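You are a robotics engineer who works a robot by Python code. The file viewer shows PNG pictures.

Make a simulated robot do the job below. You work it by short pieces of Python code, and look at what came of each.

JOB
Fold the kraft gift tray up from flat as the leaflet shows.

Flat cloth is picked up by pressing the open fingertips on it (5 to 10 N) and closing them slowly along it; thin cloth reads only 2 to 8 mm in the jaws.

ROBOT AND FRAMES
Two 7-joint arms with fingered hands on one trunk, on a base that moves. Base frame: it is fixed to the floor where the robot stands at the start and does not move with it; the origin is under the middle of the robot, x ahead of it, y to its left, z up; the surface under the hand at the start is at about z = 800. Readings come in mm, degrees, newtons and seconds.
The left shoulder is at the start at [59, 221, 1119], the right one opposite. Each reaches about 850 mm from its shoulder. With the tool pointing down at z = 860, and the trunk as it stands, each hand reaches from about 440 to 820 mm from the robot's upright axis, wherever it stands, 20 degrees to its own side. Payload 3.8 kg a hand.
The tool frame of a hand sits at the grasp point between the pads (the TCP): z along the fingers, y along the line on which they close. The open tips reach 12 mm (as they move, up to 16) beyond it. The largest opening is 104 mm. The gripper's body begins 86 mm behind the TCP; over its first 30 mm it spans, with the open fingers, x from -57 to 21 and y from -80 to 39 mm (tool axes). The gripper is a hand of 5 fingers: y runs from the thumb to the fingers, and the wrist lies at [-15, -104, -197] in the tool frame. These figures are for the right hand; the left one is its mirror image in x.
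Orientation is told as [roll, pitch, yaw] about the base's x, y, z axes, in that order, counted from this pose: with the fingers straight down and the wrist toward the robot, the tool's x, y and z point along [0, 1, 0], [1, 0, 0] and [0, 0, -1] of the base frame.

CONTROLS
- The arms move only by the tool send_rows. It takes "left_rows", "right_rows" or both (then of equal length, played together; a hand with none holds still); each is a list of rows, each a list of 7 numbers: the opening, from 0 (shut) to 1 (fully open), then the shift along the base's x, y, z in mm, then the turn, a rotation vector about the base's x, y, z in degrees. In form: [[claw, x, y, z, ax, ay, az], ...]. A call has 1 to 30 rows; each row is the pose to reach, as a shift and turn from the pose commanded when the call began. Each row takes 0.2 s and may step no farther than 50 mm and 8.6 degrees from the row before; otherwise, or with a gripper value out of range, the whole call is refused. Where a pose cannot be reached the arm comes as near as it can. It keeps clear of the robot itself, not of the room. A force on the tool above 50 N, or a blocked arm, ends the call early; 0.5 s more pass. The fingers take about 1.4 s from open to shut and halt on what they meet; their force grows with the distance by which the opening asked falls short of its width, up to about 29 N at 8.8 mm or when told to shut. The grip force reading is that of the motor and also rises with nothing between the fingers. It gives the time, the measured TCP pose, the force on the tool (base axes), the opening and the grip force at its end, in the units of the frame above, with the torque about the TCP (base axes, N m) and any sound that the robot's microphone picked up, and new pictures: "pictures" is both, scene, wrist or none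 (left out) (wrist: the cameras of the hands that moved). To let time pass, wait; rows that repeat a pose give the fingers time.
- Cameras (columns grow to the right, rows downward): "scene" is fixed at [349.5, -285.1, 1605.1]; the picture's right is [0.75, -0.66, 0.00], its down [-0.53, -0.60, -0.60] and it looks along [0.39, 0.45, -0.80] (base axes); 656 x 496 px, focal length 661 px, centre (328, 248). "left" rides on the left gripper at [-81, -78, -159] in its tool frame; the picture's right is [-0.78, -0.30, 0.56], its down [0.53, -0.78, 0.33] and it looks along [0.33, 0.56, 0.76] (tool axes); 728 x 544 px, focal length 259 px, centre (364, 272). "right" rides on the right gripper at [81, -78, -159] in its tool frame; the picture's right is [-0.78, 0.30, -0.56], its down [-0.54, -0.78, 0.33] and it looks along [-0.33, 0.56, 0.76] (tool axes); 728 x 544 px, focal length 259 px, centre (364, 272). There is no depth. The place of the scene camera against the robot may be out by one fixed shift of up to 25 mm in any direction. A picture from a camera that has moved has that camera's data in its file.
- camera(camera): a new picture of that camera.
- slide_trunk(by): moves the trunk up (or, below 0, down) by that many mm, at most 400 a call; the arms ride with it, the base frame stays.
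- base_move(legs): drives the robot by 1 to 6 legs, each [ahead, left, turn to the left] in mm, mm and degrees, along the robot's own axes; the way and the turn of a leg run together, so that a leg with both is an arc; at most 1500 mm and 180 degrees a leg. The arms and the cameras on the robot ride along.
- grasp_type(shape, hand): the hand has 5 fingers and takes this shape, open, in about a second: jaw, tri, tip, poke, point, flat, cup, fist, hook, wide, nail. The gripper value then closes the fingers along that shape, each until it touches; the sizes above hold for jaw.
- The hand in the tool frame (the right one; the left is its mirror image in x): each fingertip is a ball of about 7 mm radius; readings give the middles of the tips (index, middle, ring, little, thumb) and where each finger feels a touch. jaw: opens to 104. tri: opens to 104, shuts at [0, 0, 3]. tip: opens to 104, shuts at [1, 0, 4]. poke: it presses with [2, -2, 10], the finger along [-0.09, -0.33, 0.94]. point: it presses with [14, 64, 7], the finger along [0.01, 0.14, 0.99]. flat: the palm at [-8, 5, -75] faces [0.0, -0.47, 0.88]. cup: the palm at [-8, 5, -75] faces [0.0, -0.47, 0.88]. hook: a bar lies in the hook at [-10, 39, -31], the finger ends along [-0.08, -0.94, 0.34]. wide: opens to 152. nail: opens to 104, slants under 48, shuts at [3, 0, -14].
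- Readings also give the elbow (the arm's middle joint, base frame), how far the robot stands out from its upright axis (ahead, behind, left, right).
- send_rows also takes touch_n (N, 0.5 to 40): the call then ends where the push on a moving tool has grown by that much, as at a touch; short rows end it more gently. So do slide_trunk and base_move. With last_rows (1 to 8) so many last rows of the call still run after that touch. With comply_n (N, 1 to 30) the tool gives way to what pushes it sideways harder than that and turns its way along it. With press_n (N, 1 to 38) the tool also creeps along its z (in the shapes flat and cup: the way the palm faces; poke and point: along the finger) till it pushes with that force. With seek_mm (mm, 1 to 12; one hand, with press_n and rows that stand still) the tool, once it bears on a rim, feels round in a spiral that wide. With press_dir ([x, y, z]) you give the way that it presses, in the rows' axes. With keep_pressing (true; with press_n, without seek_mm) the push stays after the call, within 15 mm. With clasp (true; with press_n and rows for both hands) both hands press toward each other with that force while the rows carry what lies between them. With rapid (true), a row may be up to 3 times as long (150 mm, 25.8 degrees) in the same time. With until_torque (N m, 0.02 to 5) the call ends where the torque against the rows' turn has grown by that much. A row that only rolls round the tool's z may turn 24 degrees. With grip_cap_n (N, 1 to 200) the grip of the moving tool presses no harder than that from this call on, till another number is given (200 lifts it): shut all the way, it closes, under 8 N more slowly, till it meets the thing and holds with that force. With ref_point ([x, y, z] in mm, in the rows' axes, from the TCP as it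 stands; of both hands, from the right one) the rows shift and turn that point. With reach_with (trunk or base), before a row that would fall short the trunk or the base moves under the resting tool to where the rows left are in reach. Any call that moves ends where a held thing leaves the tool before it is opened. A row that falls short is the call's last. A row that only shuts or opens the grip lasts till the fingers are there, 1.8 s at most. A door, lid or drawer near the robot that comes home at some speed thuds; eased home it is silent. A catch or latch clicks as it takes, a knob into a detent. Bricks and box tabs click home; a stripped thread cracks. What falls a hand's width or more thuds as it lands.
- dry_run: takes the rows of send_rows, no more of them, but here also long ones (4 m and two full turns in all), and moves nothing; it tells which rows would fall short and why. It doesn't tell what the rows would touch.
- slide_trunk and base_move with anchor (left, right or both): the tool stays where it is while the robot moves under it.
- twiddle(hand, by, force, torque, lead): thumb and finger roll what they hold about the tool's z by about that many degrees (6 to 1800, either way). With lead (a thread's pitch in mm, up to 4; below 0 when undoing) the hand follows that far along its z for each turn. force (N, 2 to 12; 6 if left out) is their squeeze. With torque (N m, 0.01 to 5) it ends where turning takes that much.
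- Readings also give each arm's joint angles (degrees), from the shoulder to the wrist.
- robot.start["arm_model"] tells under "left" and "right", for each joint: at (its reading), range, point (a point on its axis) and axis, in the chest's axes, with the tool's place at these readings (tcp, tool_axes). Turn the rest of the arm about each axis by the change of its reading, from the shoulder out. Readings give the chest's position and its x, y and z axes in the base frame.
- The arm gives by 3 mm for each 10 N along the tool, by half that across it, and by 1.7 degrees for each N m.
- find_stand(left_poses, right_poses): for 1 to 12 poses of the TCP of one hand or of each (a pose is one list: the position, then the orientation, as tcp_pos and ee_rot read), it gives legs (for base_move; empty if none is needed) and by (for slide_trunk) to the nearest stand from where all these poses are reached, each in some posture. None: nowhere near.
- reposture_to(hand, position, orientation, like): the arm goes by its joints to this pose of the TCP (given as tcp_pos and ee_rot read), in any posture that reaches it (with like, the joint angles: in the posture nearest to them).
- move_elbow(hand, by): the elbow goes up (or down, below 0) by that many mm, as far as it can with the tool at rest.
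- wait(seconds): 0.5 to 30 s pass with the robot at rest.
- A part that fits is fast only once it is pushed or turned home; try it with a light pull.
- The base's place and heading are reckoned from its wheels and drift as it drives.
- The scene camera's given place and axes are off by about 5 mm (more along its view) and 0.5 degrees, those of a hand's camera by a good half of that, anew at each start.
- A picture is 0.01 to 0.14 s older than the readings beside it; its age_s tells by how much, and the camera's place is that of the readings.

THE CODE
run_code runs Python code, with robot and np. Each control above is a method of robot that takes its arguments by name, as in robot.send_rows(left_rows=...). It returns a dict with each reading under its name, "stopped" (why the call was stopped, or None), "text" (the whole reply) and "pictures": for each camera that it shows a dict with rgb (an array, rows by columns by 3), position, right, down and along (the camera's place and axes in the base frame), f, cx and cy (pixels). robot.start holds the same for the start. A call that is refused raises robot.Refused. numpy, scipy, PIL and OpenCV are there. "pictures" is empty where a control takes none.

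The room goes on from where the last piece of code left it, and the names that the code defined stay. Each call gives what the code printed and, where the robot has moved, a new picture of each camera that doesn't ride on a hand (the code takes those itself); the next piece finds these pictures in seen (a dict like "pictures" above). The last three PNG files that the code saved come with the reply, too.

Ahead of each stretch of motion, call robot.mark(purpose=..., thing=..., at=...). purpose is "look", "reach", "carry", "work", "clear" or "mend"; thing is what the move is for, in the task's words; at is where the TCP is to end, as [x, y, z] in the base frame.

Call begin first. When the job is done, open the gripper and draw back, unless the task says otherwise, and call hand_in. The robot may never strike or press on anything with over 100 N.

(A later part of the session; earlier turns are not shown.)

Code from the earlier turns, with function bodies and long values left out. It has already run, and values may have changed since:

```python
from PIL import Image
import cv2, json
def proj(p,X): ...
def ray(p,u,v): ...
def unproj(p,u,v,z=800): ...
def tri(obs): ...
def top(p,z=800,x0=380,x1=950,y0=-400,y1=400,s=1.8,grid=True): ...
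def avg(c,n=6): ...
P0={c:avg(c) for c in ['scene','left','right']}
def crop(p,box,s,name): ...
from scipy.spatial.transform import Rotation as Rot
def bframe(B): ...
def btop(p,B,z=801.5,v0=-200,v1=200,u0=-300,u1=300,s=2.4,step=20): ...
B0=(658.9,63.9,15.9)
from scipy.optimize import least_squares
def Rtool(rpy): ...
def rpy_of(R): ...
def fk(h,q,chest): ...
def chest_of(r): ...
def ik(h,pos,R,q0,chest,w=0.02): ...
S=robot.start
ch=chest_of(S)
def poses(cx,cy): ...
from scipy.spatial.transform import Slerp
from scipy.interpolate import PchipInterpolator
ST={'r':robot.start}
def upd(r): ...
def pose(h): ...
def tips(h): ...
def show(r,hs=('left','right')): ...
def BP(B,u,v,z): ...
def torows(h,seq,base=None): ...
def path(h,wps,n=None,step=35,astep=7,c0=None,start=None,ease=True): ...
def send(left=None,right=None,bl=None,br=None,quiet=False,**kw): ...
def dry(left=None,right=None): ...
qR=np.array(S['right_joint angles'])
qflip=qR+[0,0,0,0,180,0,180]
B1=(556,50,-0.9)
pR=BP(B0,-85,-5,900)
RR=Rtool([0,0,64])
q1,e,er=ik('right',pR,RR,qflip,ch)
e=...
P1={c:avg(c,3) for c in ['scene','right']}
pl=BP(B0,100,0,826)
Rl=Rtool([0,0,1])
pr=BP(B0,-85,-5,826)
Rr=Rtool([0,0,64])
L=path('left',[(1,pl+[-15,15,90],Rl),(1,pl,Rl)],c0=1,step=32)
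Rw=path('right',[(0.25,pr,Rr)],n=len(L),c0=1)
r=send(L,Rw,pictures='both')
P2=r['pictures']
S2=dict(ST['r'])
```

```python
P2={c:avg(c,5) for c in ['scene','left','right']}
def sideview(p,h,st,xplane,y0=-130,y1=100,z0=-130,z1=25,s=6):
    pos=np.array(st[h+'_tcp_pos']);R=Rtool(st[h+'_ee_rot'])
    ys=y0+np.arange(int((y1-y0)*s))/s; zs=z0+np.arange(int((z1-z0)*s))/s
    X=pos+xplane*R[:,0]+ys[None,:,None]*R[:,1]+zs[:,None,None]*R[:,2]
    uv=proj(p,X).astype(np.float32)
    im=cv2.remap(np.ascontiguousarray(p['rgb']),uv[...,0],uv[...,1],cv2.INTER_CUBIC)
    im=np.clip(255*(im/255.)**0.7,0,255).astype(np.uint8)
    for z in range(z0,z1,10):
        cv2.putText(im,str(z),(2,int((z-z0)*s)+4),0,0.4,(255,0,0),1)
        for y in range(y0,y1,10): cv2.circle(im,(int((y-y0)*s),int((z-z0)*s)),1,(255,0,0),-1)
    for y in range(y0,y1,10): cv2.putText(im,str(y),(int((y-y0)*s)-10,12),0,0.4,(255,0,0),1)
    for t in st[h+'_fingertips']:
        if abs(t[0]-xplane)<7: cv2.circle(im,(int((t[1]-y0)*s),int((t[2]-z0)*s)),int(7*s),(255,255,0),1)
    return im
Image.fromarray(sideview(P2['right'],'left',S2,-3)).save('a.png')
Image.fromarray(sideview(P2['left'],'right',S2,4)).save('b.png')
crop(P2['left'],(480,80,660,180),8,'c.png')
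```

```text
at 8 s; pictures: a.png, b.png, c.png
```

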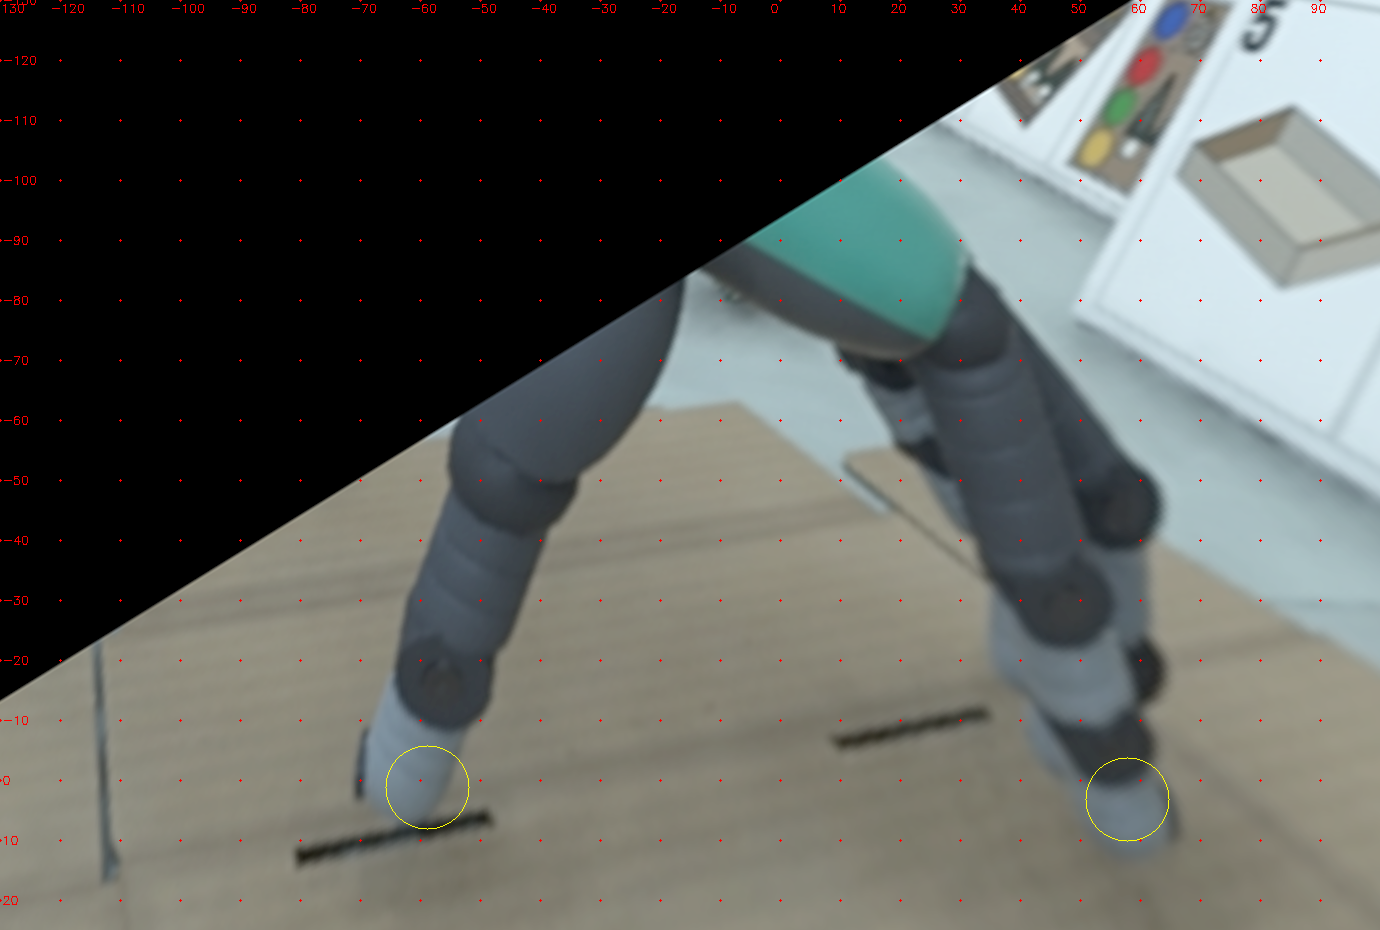

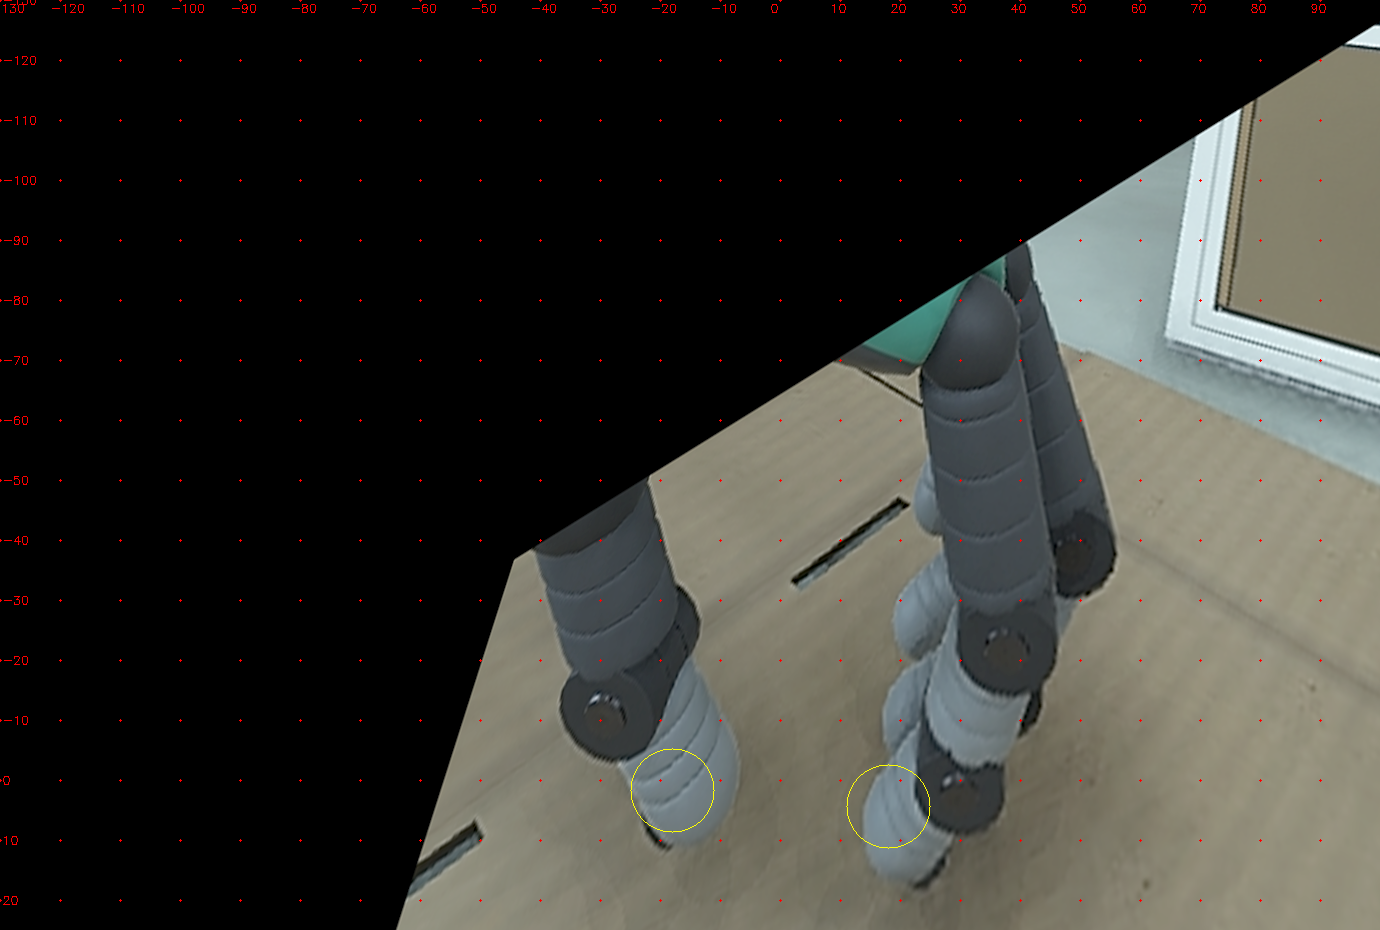

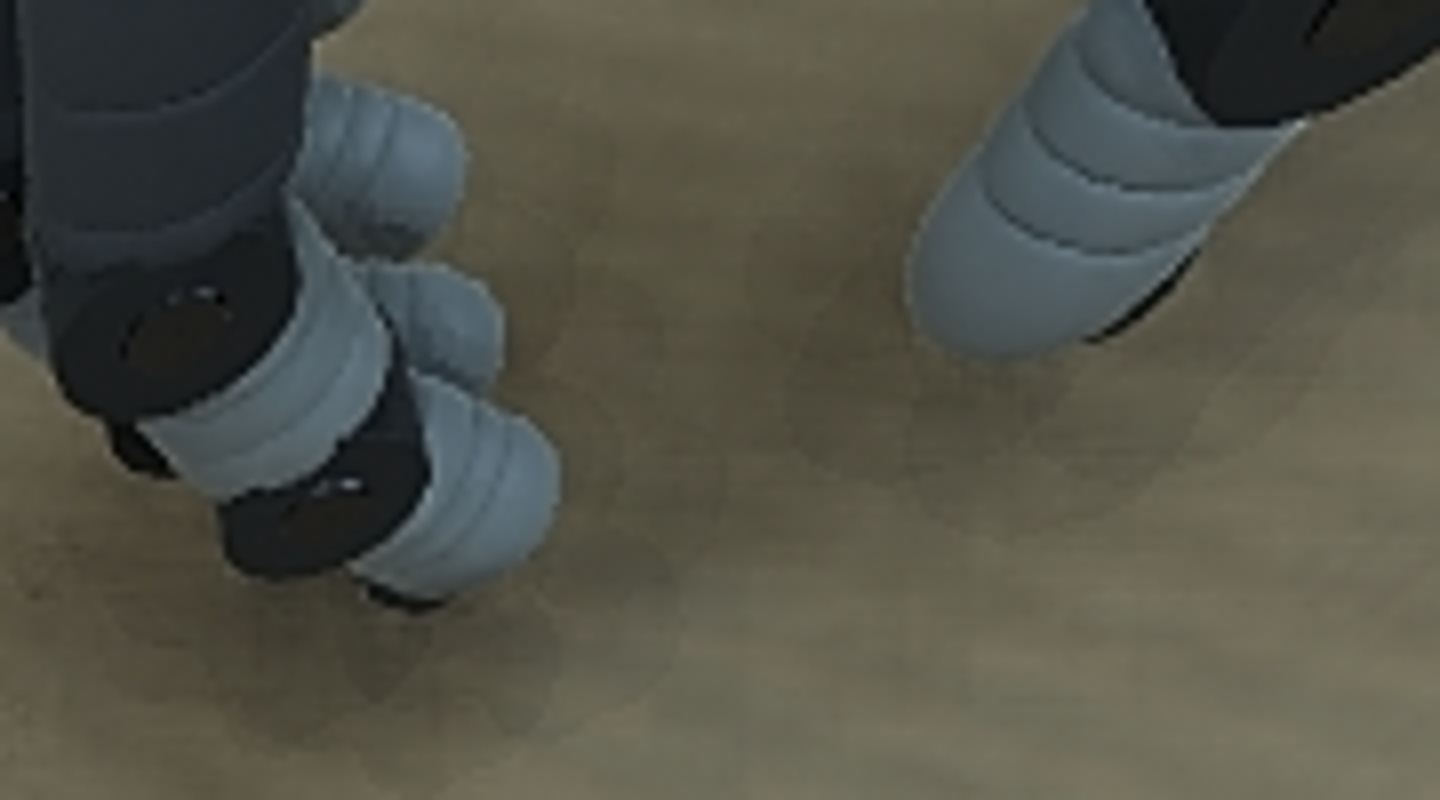

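```python
robot.mark(purpose='work',thing='kraft gift tray blank',at=[float(x) for x in BP(B0,100,0,812)])
r=upd(robot.send_rows(left_rows=[[1,0,0,-5,0,0,0],[1,0,0,-9,0,0,0],[1,0,0,-9,0,0,0],[1,0,0,-9,0,0,0]],right_rows=[[.25,0,0,-5,0,0,0],[.25,0,0,-9,0,0,0],[.25,0,0,-9,0,0,0],[.25,0,0,-9,0,0,0]],press_n=6))
print(r['text']); print(tips('left').round(1)); print(tips('right').round(1))
```

```text
time: 9.7
left_tcp_pos: [630.2, 160.2, 812.8]
left_ee_rot: [0.1, -1.0, 0.9]
left_force: [-1.4, 0.4, 5.9]
left_mean force: [-1.0, 0.6, 4.34]
left_wrist_torque: [0.07, -0.29, 0.01]
left_grip_width: 103.9
left_finger_force: 0.1
left_shape: jaw
left_fingertips: [[-6.4, 57.9, 3.2], [10.7, 59.3, 3.3], [27.7, 59.7, 0.3], [43.1, 56.7, -19.1], [0.0, -58.8, 1.3]]
left_touch: [-, [8.5, 62.6, 11.0], -, -, [-0.4, -59.6, 8.8]]
left_joint angles: [59.4, 35.0, -52.8, 90.0, 31.5, -71.5, 44.5]
left_elbow: [262.7, 370.7, 967.5]
right_tcp_pos: [677.0, -16.7, 815.2]
right_ee_rot: [-0.2, -0.1, 63.8]
right_force: [2.7, -0.2, 6.4]
right_mean force: [1.16, -0.51, 6.44]
right_wrist_torque: [0.04, 0.02, 0.0]
right_grip_width: 26.2
right_finger_force: 0.1
right_shape: jaw
right_fingertips: [[5.9, 19.5, 3.8], [-10.2, 21.0, 3.6], [-27.6, 19.7, -0.6], [-43.8, 23.1, -12.1], [-1.2, -21.4, 3.2]]
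right_touch: [[10.2, 21.6, 12.2], -, -, -, [3.1, -23.6, 11.9]]
right_joint angles: [75.3, 5.2, -47.2, 38.9, 69.6, -65.2, -46.2]
right_elbow: [334.3, -226.7, 1018.4]
left joints allow a turn about the tool's z of: [100.0, -100.0]
right joints allow a turn about the tool's z of: [110.0, -10.0]
trunk travel left (down, up): [-200.0, 256.0]
robot x, y, heading: [0.7, -2.9, -0.1]
stands out: [746.0, 316.0, 449.0, 304.0]
chest position: [18.0, -1.2, 1127.9]
chest axes: [[0.9855, 0.0001, -0.17], [-0.0001, 1.0, 0.0001], [0.17, -0.0001, 0.9855]]
[[688.2 154.7 810.6]
 [689.4 171.8 810.6]
 [689.5 188.8 813.6]
 [685.9 204.1 833. ]
 [571.4 159.3 810.5]]
[[680.3   3.4 811.4]
 [695.4  -2.4 811.7]
 [710.5 -11.2 815.9]
 [726.5 -15.3 827.5]
 [668.6 -36.4 812. ]]
at 10 s; pictures: scene
```

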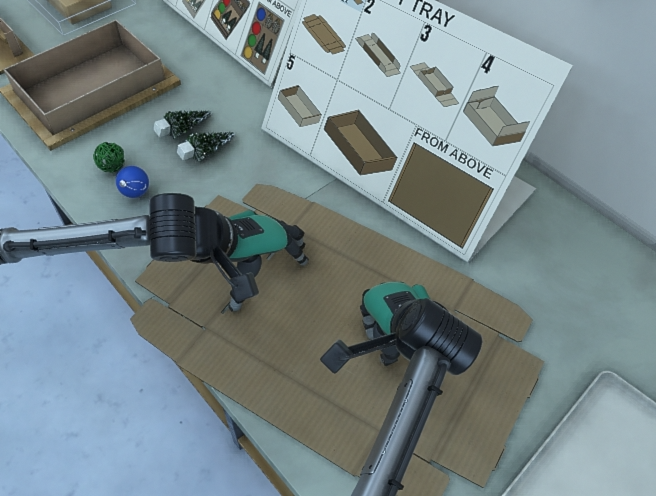

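```python
ZC=803
def slide_rows(h,claw,Ba,Bb,n):
    p0,_=pose(h); rows=[]
    for i in range(1,n+1):
        s=i/n; s=0.5*s+0.5*(0.5-0.5*np.cos(np.pi*s))
        B=np.array(Ba)+(np.array(Bb)-np.array(Ba))*s; da=B[2]-Ba[2]
        p=Rot.from_euler('z',da,degrees=True).apply(p0-[Ba[0],Ba[1],0])+[B[0],B[1],0]
        rows.append([claw,*[float(x) for x in (p-p0)],0,0,float(da)])
    return rows
lr=slide_rows('left',1,B0,B1,10); rr=slide_rows('right',.25,B0,B1,10)
print(robot.dry_run(left_rows=lr,right_rows=rr)['text'])
robot.mark(purpose='carry',thing='kraft gift tray blank',at=[float(x) for x in BP(B1,100,0,812)])
r=upd(robot.send_rows(left_rows=lr,right_rows=rr,press_n=6,pictures='both')); show(r)
P3=r['pictures']; S3=dict(ST['r'])
for c in ['left','right']: Image.fromarray(btop(P3[c],B1,z=ZC)).save(c+'.png')
```

```text
every row is in reach
left fingertips at the last pose, as now bent (base frame): [[611.0, 129.0, 807.0], [617.0, 145.0, 807.0], [623.0, 161.0, 810.0], [624.0, 176.0, 829.0], [500.0, 167.0, 807.0]]
right fingertips at the last pose, as now bent (base frame): [[560.0, -15.0, 807.0], [573.0, -25.0, 807.0], [584.0, -37.0, 811.0], [598.0, -46.0, 823.0], [537.0, -49.0, 808.0]]
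t 12.4 stopped: None
  left [559.0, 151.1, 812.7] [0.2, -1.2, -15.9] F [2.6, 0.8, 5.4] T [-0.04, -0.42, 0.06] w 98.4 gf 0.1 q [52.3, 46.6, -51.3, 107.3, 39.9, -66.5, 34.4]
  right [552.6, -32.9, 815.1] [0.0, -0.6, 46.9] F [2.3, 1.0, 5.7] T [0.09, 0.01, -0.03] w 26.3 gf 0.1 q [53.4, 28.6, -48.5, 96.8, 50.5, -68.2, 0.6]
  | left_touch: [-, [8.6, 61.9, 12.3], -, -, -]
  | right_touch: [[10.4, 22.2, 12.9], -, -, -, [3.1, -21.1, 11.9]]
  | left joints allow a turn about the tool's z of: [180.0, -150.0]
  | right joints allow a turn about the tool's z of: [100.0, -100.0]
at 12 s; pictures: scene, left.png, right.png
```

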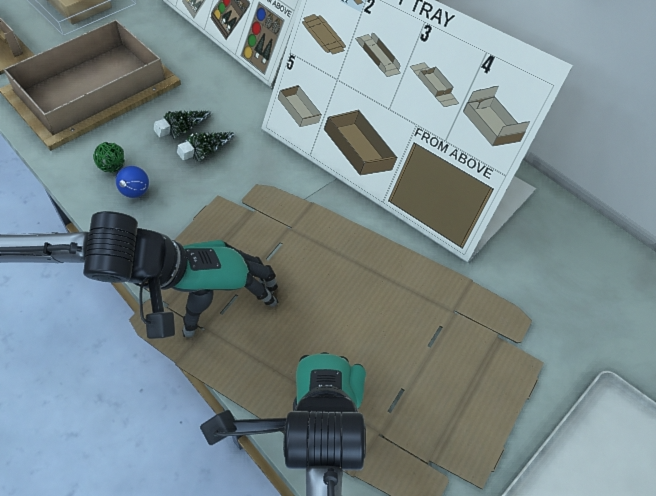

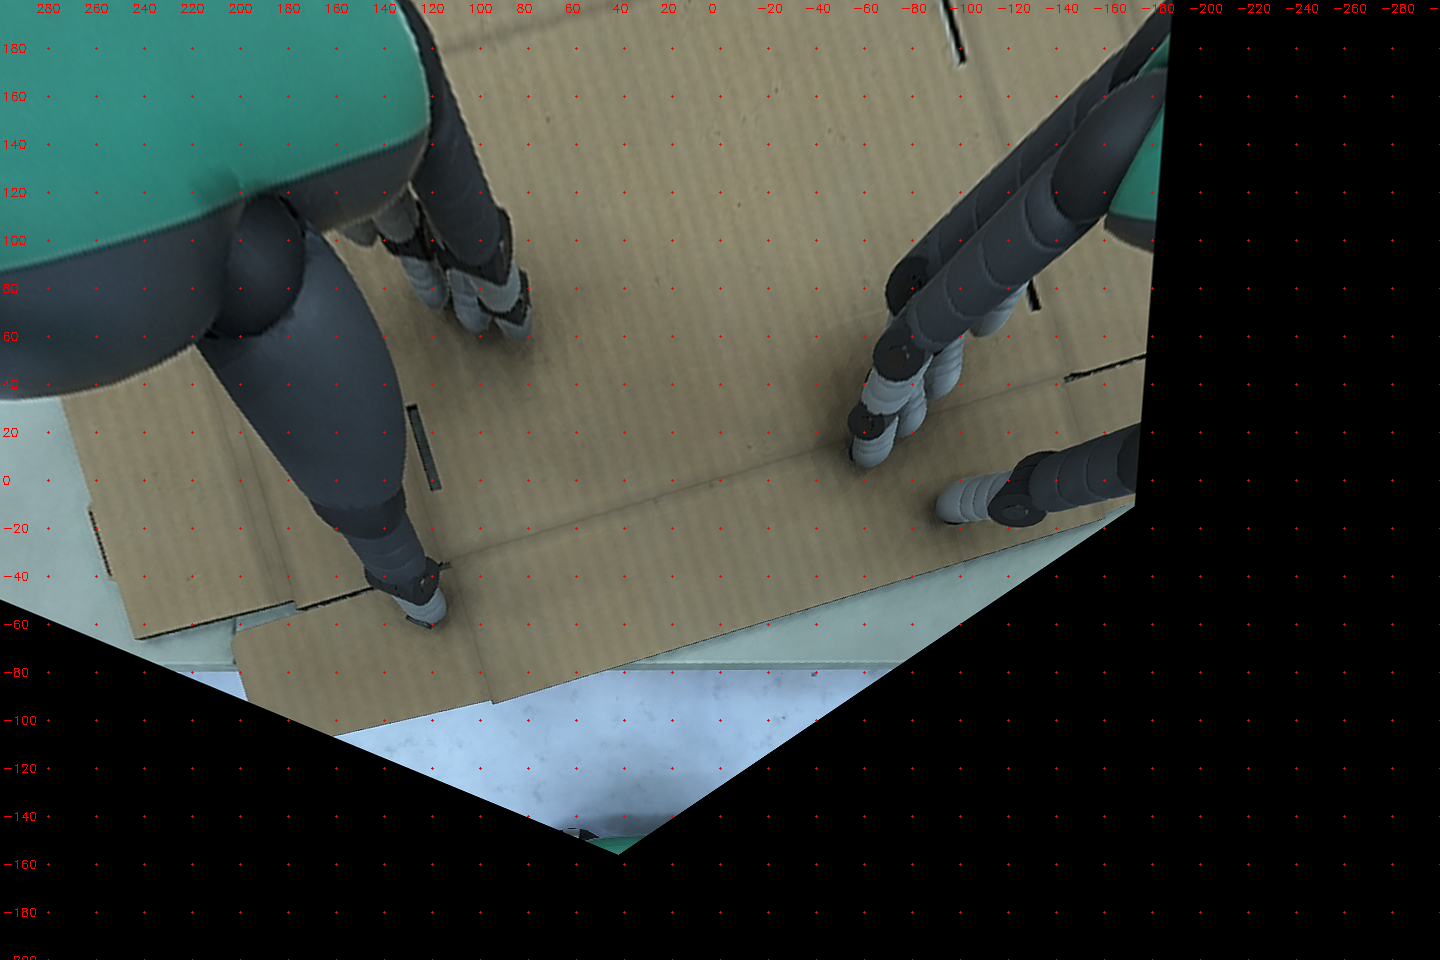

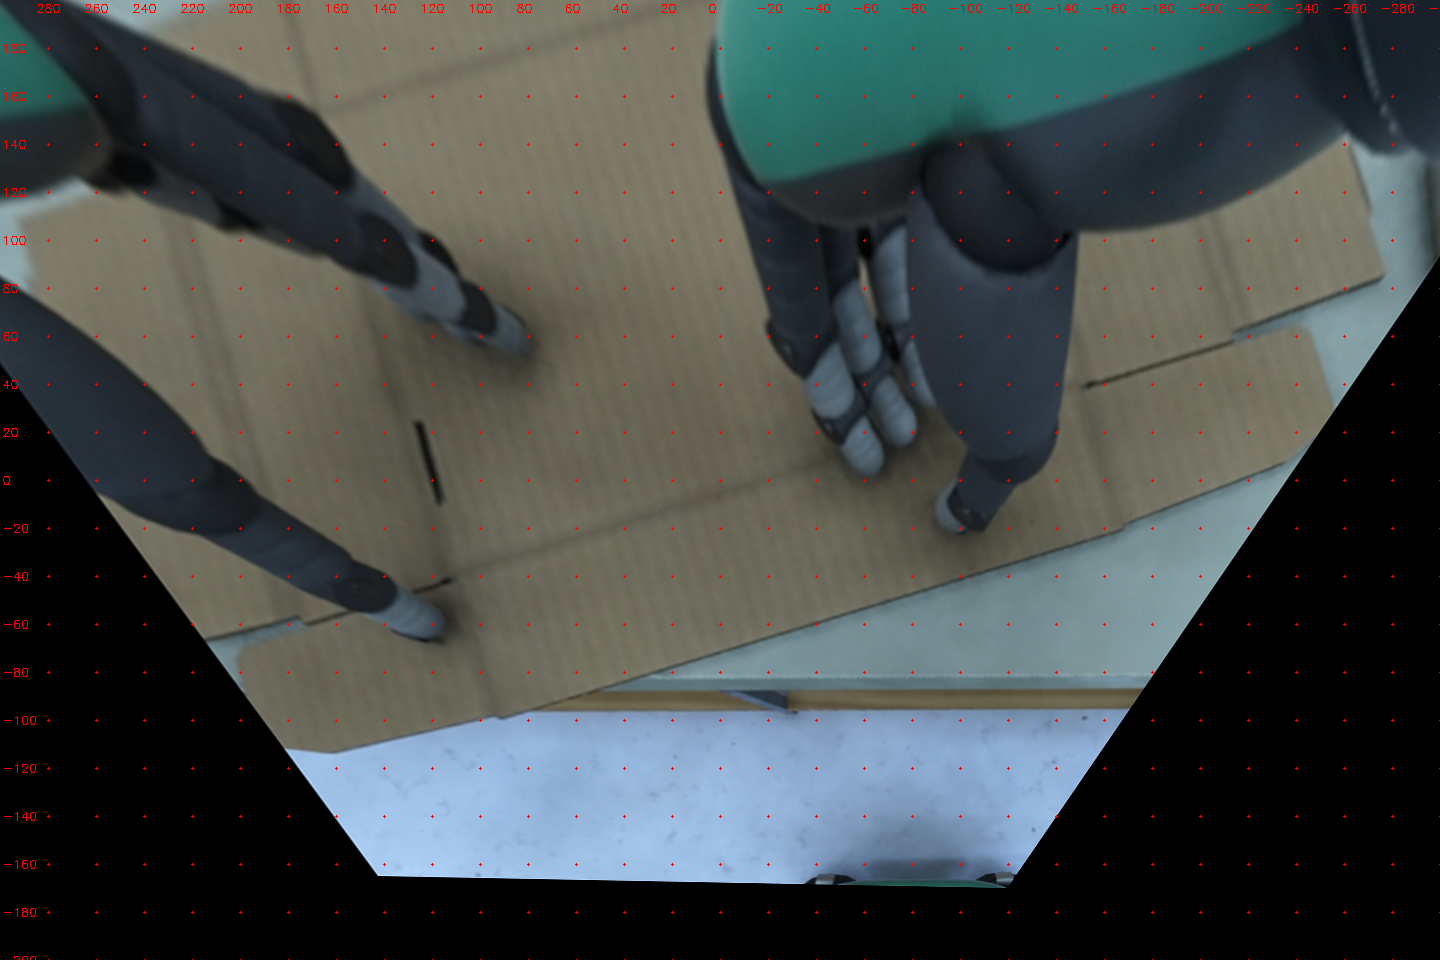

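```python
P3={c:avg(c,4) for c in ['scene','left','right']}
DEL={'scene':np.zeros(6),'left':np.zeros(6),'right':np.zeros(6)}
def cal(p,c,d=None):
    d=DEL[c] if d is None else d
    A=np.array([p['right'],p['down'],p['along']]).T
    A2=A@Rot.from_rotvec(d[3:6],degrees=True).as_matrix()
    q=dict(p); q['position']=np.array(p['position'])+A@d[:3]; q['right'],q['down'],q['along']=A2.T; return q
TH=1.8
DIM=np.array([164.5,232,269,162,157,147,96,99.])
def outline(D,step=6):
    W,E,I,e0,e1,e2,i1,i0=D; pts=[];nr=[]
    segs=[((0,W),(130,W)),((139,e0-0.3),(205,e1+0.2)),((211,e1-(e1-e2)/8),(229,e2+(e1-e2)/8)),((E,e2-4),(E,112)),((238,(i1+i0)/2-0.1),(I-4,i1+.2)),((I,i1-4),(I,74)),((I,32),(I,0))]
    for k,(a,b) in enumerate(segs):
        a=np.array(a,float);b=np.array(b,float); n=[22,11,3,6,5,4,6][k]; t=(b-a)/np.linalg.norm(b-a); nn=np.array([-t[1],t[0]])
        for s in np.linspace(0,1,n):
            for su in (1,-1):
                for sv in (1,-1):
                    pts.append((a+(b-a)*s)*[su,sv]); nr.append(nn*[su,sv])
    return np.array(pts),np.array(nr)
def out3(B,D,campos):
    pts,nr=outline(D); c,ev,eu=bframe(B)
    X=c+pts[:,:1]*eu+pts[:,1:]*ev; N=nr[:,:1]*eu+nr[:,1:]*ev
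    face=((np.array(campos)-X)*N).sum(1)>0
    X[:,2]=np.where(face,ZC-TH*0.6,ZC); return X,N
from scipy.ndimage import map_coordinates
def edges(p,B,D,rng=8):
    X,N=out3(B,D,p['position']); im=p['rgb'].astype(float); chrom=(im[...,0]-im[...,2])/(im.sum(2)/3+10); lum=im.mean(2)
    res=[]; ts=np.arange(-rng,rng+.01,.25)
    for i,(x,n) in enumerate(zip(X,N)):
        if (x-p['position'])@p['along']<20: continue
        uv=proj(p,x+ts[:,None]*n)
        if uv.min()<2 or uv[:,0].max()>im.shape[1]-3 or uv[:,1].max()>im.shape[0]-3: continue
        c=map_coordinates(chrom,uv.T[::-1],order=1); l=map_coordinates(lum,uv.T[::-1],order=1)
        a,b=c[:6].mean(),c[-6:].mean()
        if a<0.08 or b>0.02 or a-b<0.15 or l[-6:].mean()<l[:6].mean()*1.03 or l[:6].mean()<70: continue
        k=np.where(c<(a+b)/2)[0][0]
        if k<4 or k>len(ts)-5: continue
        f=(c[k-1]-(a+b)/2)/(c[k-1]-c[k]); res.append((i,uv[k-1]+(uv[k]-uv[k-1])*f))
    return res
pics=[('left',P0['left']),('right',P0['right']),('right',P1['right']),('left',P2['left']),('right',P2['right']),('left',P3['left']),('right',P3['right']),('scene',P0['scene']),('scene',P3['scene'])]
A=np.array([P0['scene'][k] for k in('right','down','along')]); DEL['scene'][:3]=A@[0,0,-8]
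Bf=np.array(B0); D=DIM.copy()
for it in range(4):
    obs=[edges(cal(p,c),Bf,D,rng=12 if it<2 else 7) for c,p in pics]
    def f(x):
        B=x[:3];D_=x[3:11]; dl={'scene':x[11:17],'left':x[17:23],'right':x[23:29]}; out=[]
        for k,((c,p),ob) in enumerate(zip(pics,obs)):
            q=cal(p,c,dl[c]); X,N=out3(B,D_,q['position'])
            e=x[29+3*k:32+3*k]
            for i,uv in ob: out.append((unproj(q,uv[0],uv[1],X[i,2]-e[2])+e-X[i])@N[i]/1.5)
        return np.r_[out,dl['scene'][:3]/15,dl['scene'][3:]/.5,dl['left'][:3]/2,dl['left'][3:]/.25,dl['right'][:3]/2,dl['right'][3:]/.25,(D_-DIM)/3,x[29:]/0.5]
    s=least_squares(f,np.r_[Bf,D,DEL['scene'],DEL['left'],DEL['right'],np.zeros(3*len(pics))],loss='soft_l1',max_nfev=12)
    x=s.x;Bf=x[:3];D=x[3:11];DEL={'scene':x[11:17],'left':x[17:23],'right':x[23:29]}
    print([len(o) for o in obs],np.median(abs(s.fun))*1.5,Bf.round(2),D.round(1),{k:v.round(2).tolist() for k,v in DEL.items()})
print(x[29:].reshape(-1,3).round(1))
def drawflat(im,v1=200,u1=300,s=2.4):
    pts,_=outline(D)
    for u,v in pts: cv2.circle(im,(int(round((u1-u)*s)),int(round((v1-v)*s))),1,(255,255,0),-1)
    return im
for c in ['left','right','scene']: Image.fromarray(drawflat(btop(cal(P3[c],c),Bf,z=ZC))).save(c+'.png')
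```

```text
[183, 145, 154, 49, 45, 115, 70, 186, 156] 0.8883707756837887 [658.29  62.86  16.08] [165.1 232.3 269.4 162.4 157.4 147.1  96.   99. ] {'scene': [0.0, 4.71, 6.84, -0.11, -0.06, 0.13], 'left': [-0.13, 0.22, -0.53, -0.02, 0.19, -0.38], 'right': [0.3, -0.3, 0.76, 0.3, 0.47, -0.11]}
[185, 147, 161, 52, 48, 114, 118, 190, 157] 0.17711108094904787 [657.18  59.01  16.15] [164.2 232.3 269.2 162.3 157.  146.5  95.5  98.7] {'scene': [-1.03, 9.01, 18.64, -0.0, -0.02, -0.06], 'left': [1.04, 0.18, -2.7, 0.03, 0.44, -0.4], 'right': [0.51, 1.44, 1.76, 0.27, 0.39, -0.11]}
[187, 148, 163, 52, 51, 130, 117, 194, 165] 0.1417269153595675 [657.17  58.95  16.15] [164.2 232.2 269.1 162.1 157.  146.3  95.4  98.8] {'scene': [-1.18, 8.84, 18.75, -0.02, -0.01, -0.06], 'left': [1.05, 0.19, -2.61, 0.04, 0.44, -0.4], 'right': [0.59, 1.14, 1.86, 0.24, 0.37, -0.12]}
[187, 148, 163, 52, 50, 130, 112, 194, 165] 0.1413079992193859 [657.16  58.9   16.15] [164.2 232.2 269.1 162.1 157.  146.3  95.4  98.8] {'scene': [-1.2, 8.99, 18.92, -0.01, -0.01, -0.07], 'left': [1.12, 0.15, -2.58, 0.04, 0.44, -0.4], 'right': [0.55, 1.01, 1.88, 0.22, 0.37, -0.13]}
[[ 0.   0.1  0.8]
 [-0.4  0.1 -0.1]
 [-0.1 -0.3  0.2]
 [-1.9  0.1 -0.5]
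 [ 0.1 -0.1 -0.2]
 [ 0.4 -0.4 -0. ]
 [ 0.9  2.1 -0. ]
 [-0.7 -0.1 -0.1]
 [ 0.7  0.1  0.1]]
at 12 s; pictures: left.png, right.png, scene.png
```

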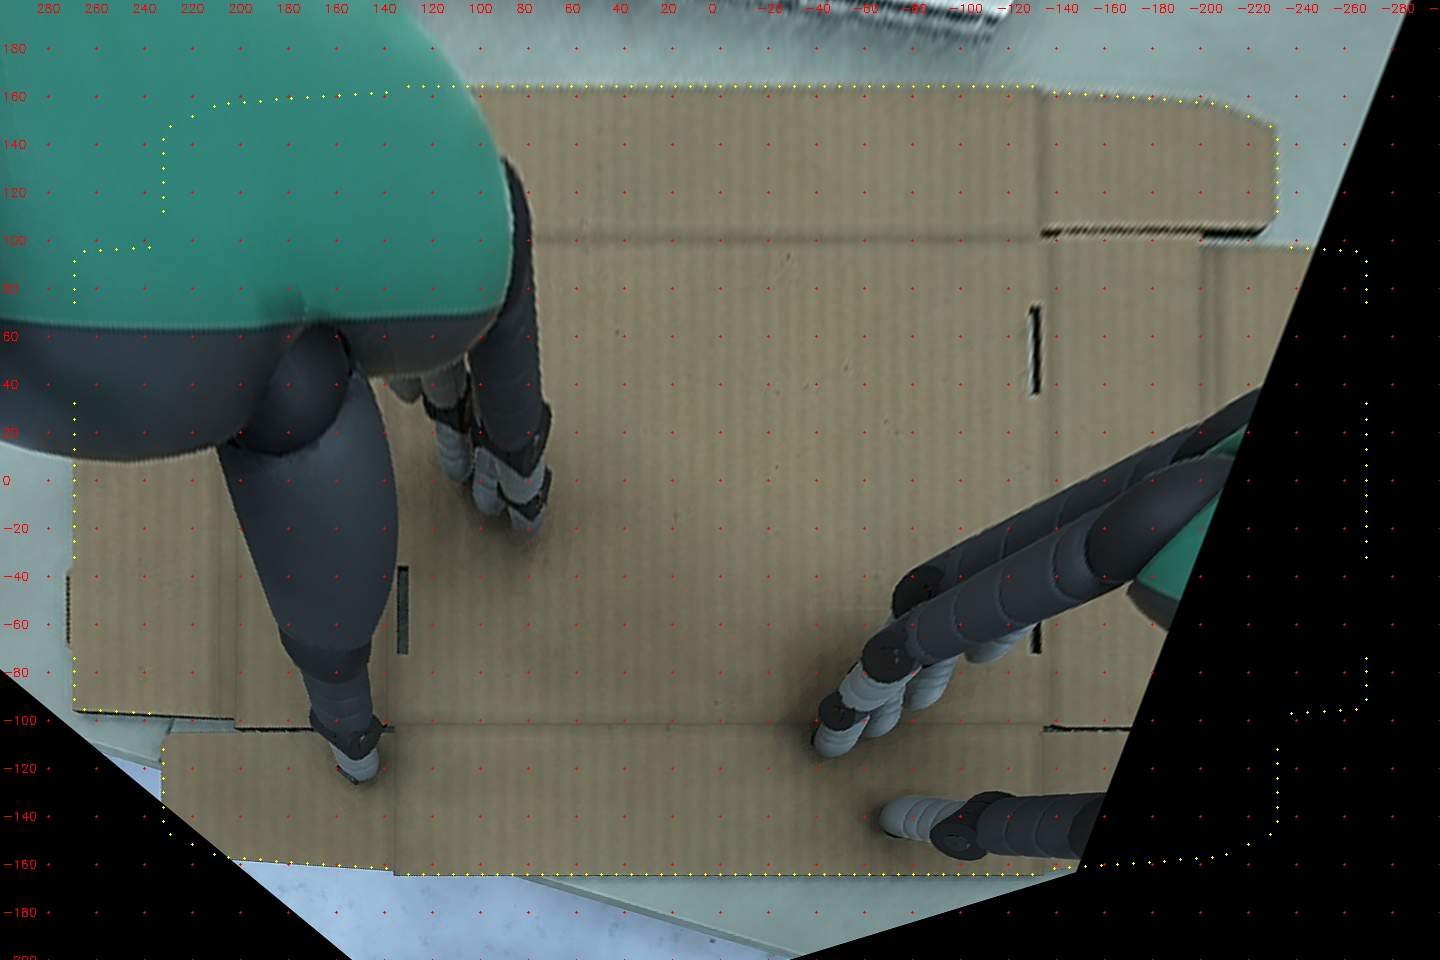

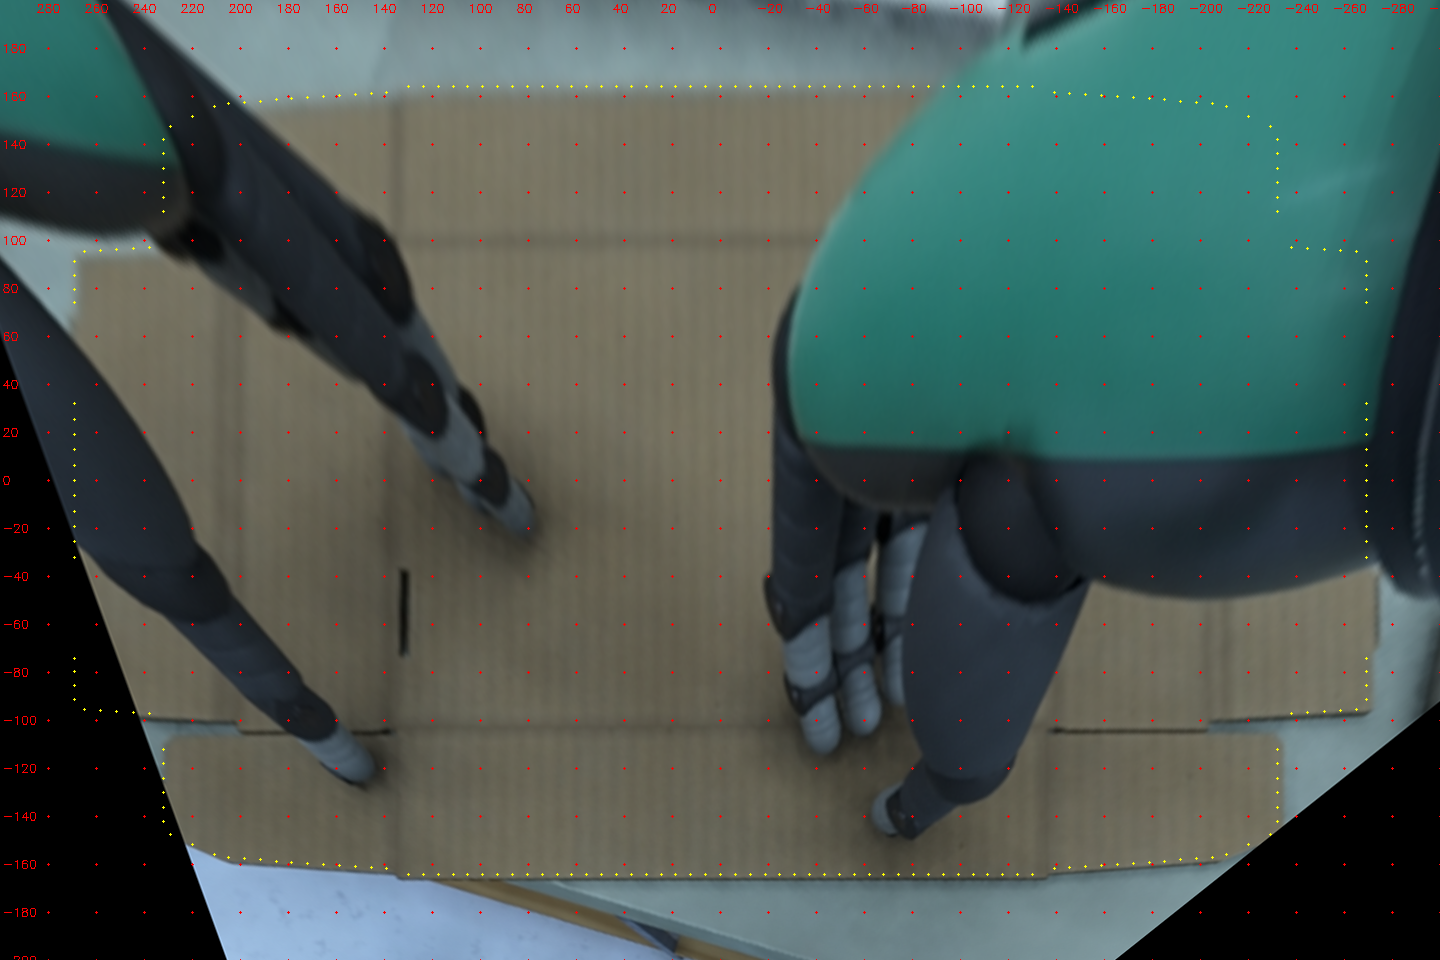

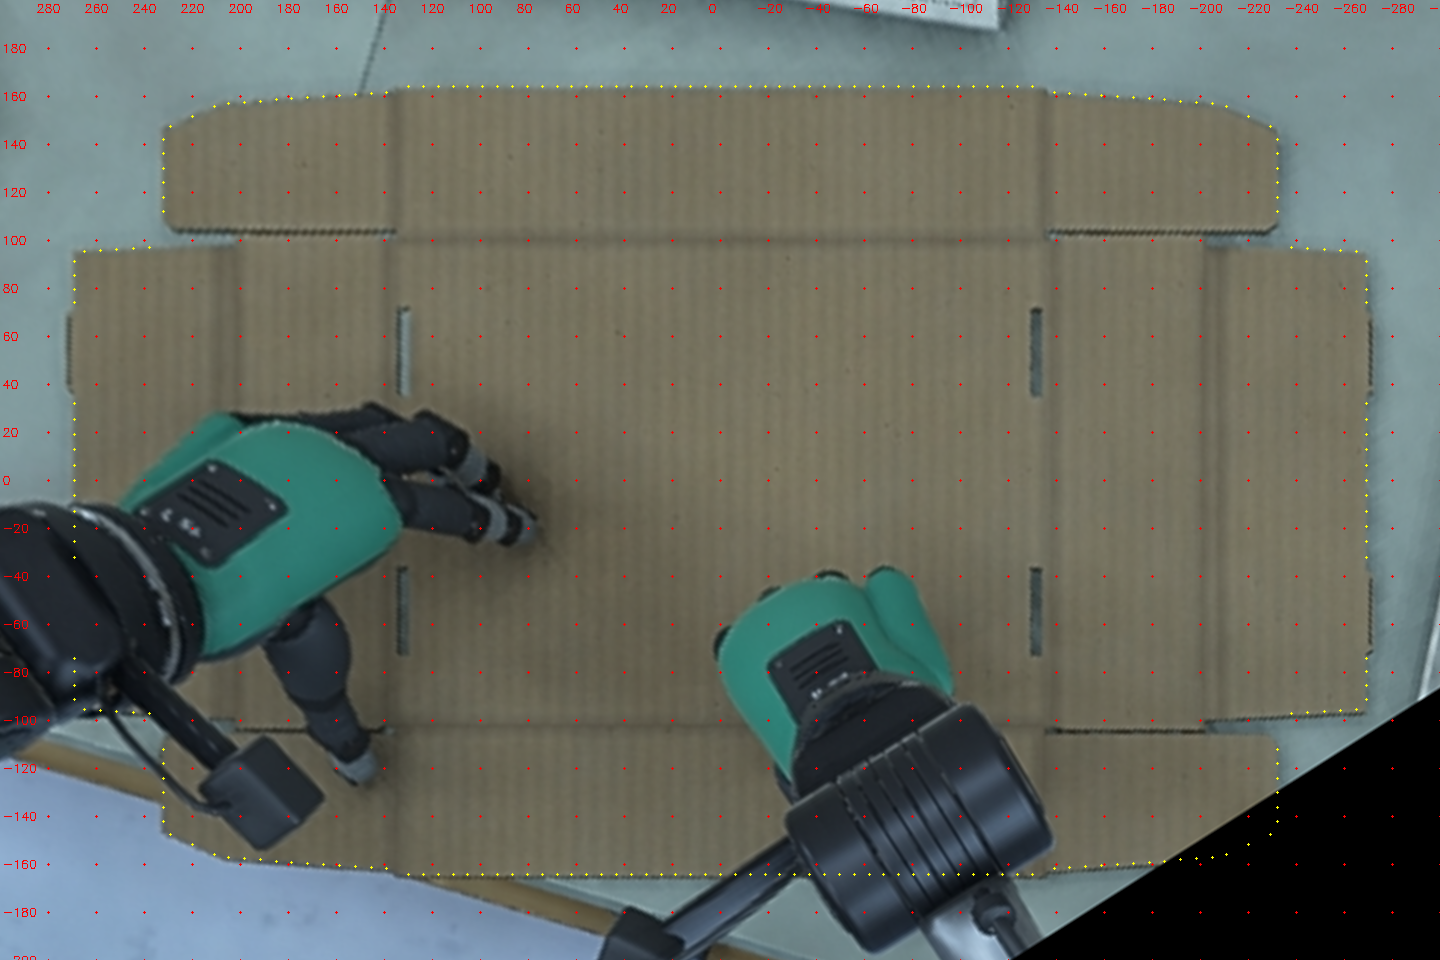

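```python
Bc=tuple(Bf)
def at(pt,off,R): return np.array(pt)-R@np.array(off,float)
def fl(x): return [float(a) for a in x]
TH05=[0,-31.5,2]
Ra=Rtool([0,-14,-8]);Rb=Rtool([0,-33,2]);Rn=Rtool([0,-40,5])
L=path('left',[(0.85,at(BP(Bc,145,-150,838),[0,-50,2],Ra),Ra),(0.55,at(BP(Bc,135,-184,820),[0,-34,2],Rb),Rb),(0.5,at(BP(Bc,130,-180,786),TH05,Rn),Rn)],c0=1,step=25,astep=6)
pr0,Rr0=pose('right'); Rh=Rtool([0,0,58]); ph=BP(Bc,-40,-8,819)
Rw=path('right',[(0.25,pr0+[15,7,17],Rtool([0,0,49])),(0.25,ph+[-12,-6,13],Rtool([0,0,57])),(0.25,ph,Rh)],n=len(L))
print(len(L)); dry(L,Rw)
robot.mark(purpose='reach',thing='near long wall of the tray',at=fl(L[-1][1]))
r=send(L,Rw)
robot.mark(purpose='work',thing='tray floor (hold down)',at=fl(ph-[0,0,4]))
r=upd(robot.send_rows(right_rows=[[.25,0,0,-4,0,0,0],[.25,0,0,-5,0,0,0],[.25,0,0,-5,0,0,0]],press_n=12,keep_pressing=True)); show(r)
def toB(B,X):
    c,ev,eu=bframe(B); d=np.array(X)-c; return np.stack([d@eu,d@ev,d[...,2]],-1)
print(r['left_fingertips']); print(toB(Bc,tips('left')).round(1)); print(toB(Bc,tips('right')).round(1))
def cam(c): return cal(robot.camera(camera=c)['pictures'][c],c)
def save(p,name,s=1.5,box=None):
    im=Image.fromarray(p['rgb'] if isinstance(p,dict) else p)
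    if box: im=im.crop(box)
    im.resize((int(im.width*s),int(im.height*s)),Image.BICUBIC).save(name)
save(cam('left'),'left.png');save(cam('right'),'right.png')
```

```text
8
every row is in reach
left fingertips at the last pose, as now bent (base frame): [[516.0, 133.0, 838.0], [516.0, 151.0, 838.0], [513.0, 167.0, 842.0], [498.0, 181.0, 855.0], [423.0, 131.0, 766.0]]
right fingertips at the last pose, as now bent (base frame): [[665.0, 39.0, 811.0], [679.0, 29.0, 811.0], [692.0, 21.0, 815.0], [707.0, 15.0, 826.0], [649.0, 1.0, 812.0]]
t 14.6 stopped: None
  left [469.9, 136.0, 804.5] [-0.7, -38.8, 5.4] F [1.0, 0.0, -0.1] T [-0.02, 0.01, 0.0] w 50.5 gf 0.1 q [22.0, 49.9, -59.7, 129.9, -41.3, -71.7, 86.4]
  right [658.0, 17.7, 816.1] [0.0, 0.5, 57.9] F [-0.6, 1.4, 1.5] T [0.02, -0.03, 0.01] w 24.2 gf 0.2 q [71.1, 6.1, -48.8, 51.0, 61.6, -64.3, -29.8]
  | right_touch: [[10.7, 20.9, 12.2], -, -, -, -]
  | left joints allow a turn about the tool's z of: [310.0, -120.0]
  | right joints allow a turn about the tool's z of: [110.0, -20.0]
t 15.4 stopped: None
  left [468.2, 135.9, 804.6] [-0.7, -38.8, 5.3] F [0.1, -0.1, -0.7] T [0.02, -0.01, 0.0] w 51.6 gf 0.0 q [22.0, 49.9, -59.7, 129.8, -41.1, -71.6, 86.3]
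  right [658.3, 19.7, 813.8] [0.0, 0.1, 58.0] F [-1.7, -1.1, 13.3] T [-0.03, 0.12, 0.02] w 27.5 gf 0.0 q [71.0, 5.8, -48.7, 50.3, 61.7, -63.8, -30.3]
  | right_still pressing with: 12
  | right_touch: [[9.3, 20.1, 12.5], [-6.9, 17.4, 11.0], -, -, [2.9, -26.0, 12.3]]
  | right joints allow a turn about the tool's z of: [110.0, -20.0]
[[-6.3, 33.0, 4.4], [10.9, 32.9, 3.9], [26.7, 33.7, 0.6], [41.7, 35.6, -12.4], [0.4, -34.3, 3.2]]
[[ 114.9 -133.4  821.9]
 [ 131.9 -130.4  822.1]
 [ 147.7 -128.7  825. ]
 [ 163.8 -132.3  836.2]
 [ 131.5 -184.3  780.6]]
[[-2.070e+01  1.000e-01  8.096e+02]
 [-3.310e+01  1.280e+01  8.097e+02]
 [-4.540e+01  2.330e+01  8.144e+02]
 [-5.520e+01  3.660e+01  8.259e+02]
 [-5.400e+01 -2.670e+01  8.114e+02]]
at 15 s; pictures: scene, left.png, right.png
```

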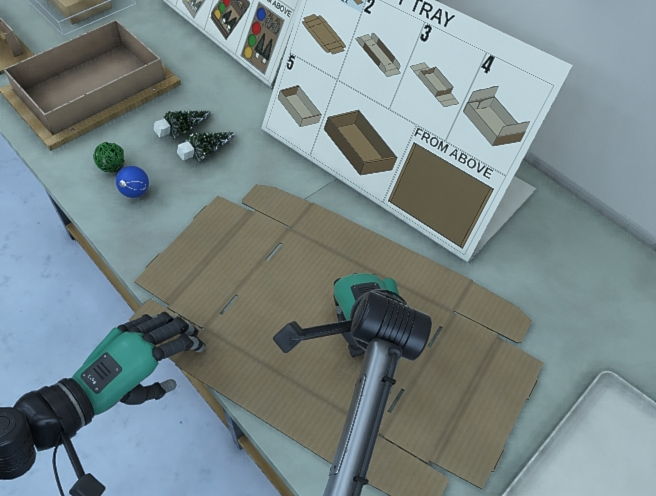

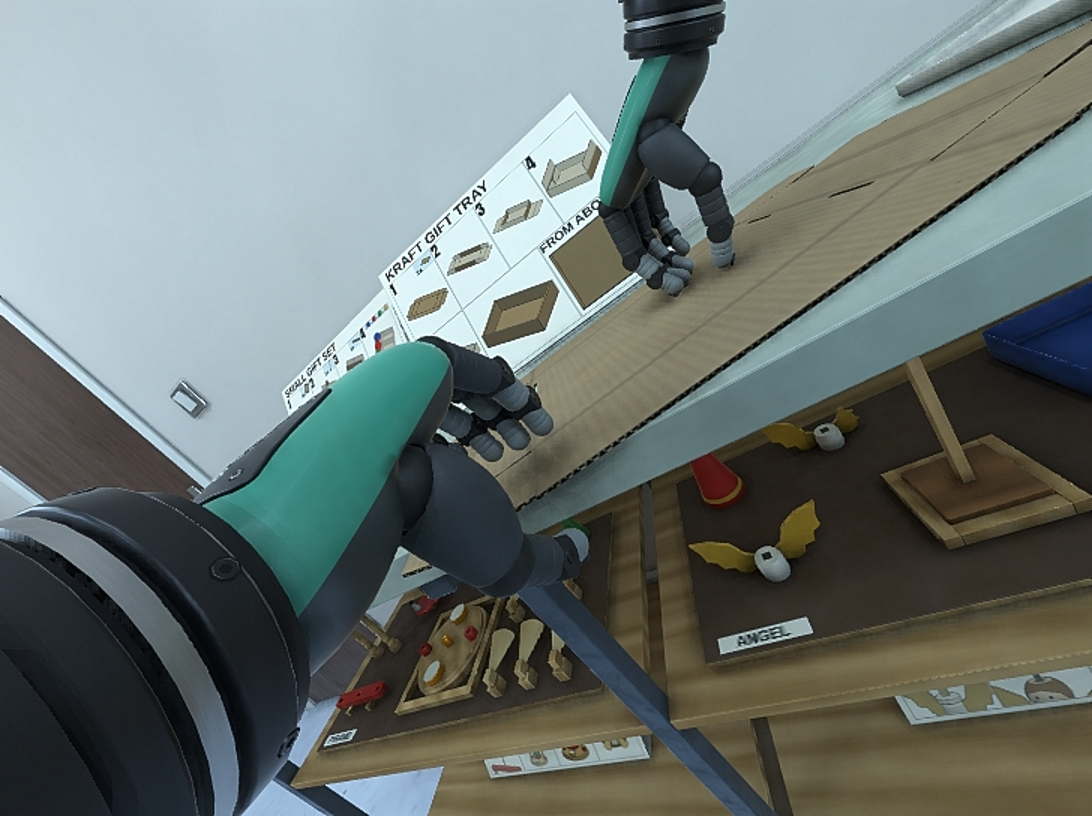

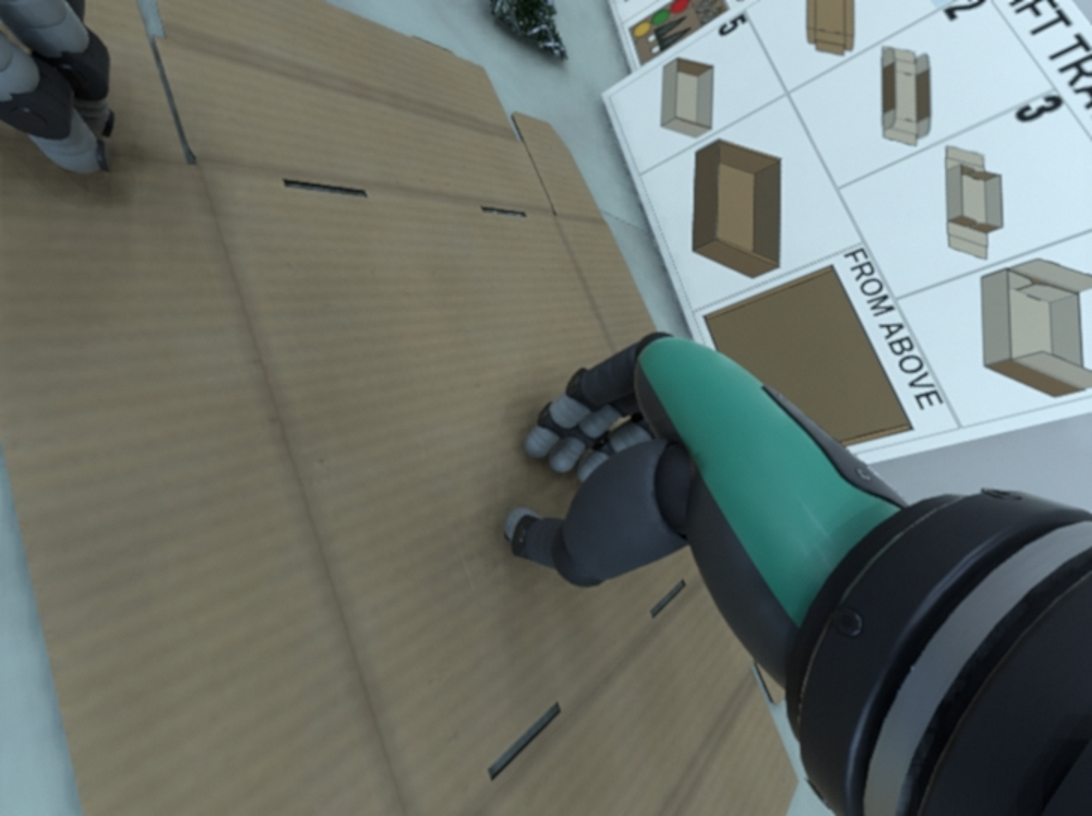

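```python
def near_arc(u,a,rad): return BP(Bc,u,-101.5-rad*np.cos(np.radians(a)),802+rad*np.sin(np.radians(a)))
def shift_rows(h,k,pts,claw):
    t=tips(h)[k]; return [[claw,*fl(np.array(p)-t),0,0,0] for p in pts]
pts=[BP(Bc,131,-172,781),BP(Bc,130,-163,785),BP(Bc,130,-161,793),BP(Bc,130,-161,802),BP(Bc,129,-160.5,811),near_arc(126,19,55.5),near_arc(122,30,53),near_arc(118,42,52)]
rows=shift_rows('left',4,pts,0.5)
robot.mark(purpose='work',thing='near long wall of the tray',at=fl(pose('left')[0]+rows[-1][1:4]))
r=upd(robot.send_rows(left_rows=rows)); show(r); print(toB(Bc,tips('left')).round(1))
save(cam('left'),'left.png');save(cam('right'),'right.png')
```

```text
t 17.5 stopped: None
  left [512.5, 134.4, 859.7] [0.1, -38.9, 4.7] F [-5.6, 2.0, -4.6] T [0.07, 0.02, -0.04] w 55.6 gf 0.1 q [30.6, 48.0, -54.9, 130.5, -28.7, -72.4, 77.3]
  right [659.8, 17.7, 815.6] [-0.2, -0.1, 57.8] F [2.7, -0.8, 11.6] T [0.1, -0.04, -0.04] w 24.1 gf 0.0 q [71.0, 6.1, -48.6, 50.9, 61.5, -63.7, -29.9]
  | left_touch: [-, -, -, -, [3.4, -32.0, 1.4]]
  | right_still pressing with: 12
  | right_touch: [[9.5, 20.8, 12.4], -, -, -, [3.1, -20.9, 12.0]]
  | left joints allow a turn about the tool's z of: [310.0, -100.0]
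[[ 100.9  -91.3  877. ]
 [ 117.9  -88.3  877.3]
 [ 133.6  -86.6  880.4]
 [ 149.7  -90.2  891.8]
 [ 119.8 -143.9  834.3]]
at 18 s; pictures: scene, left.png, right.png
```

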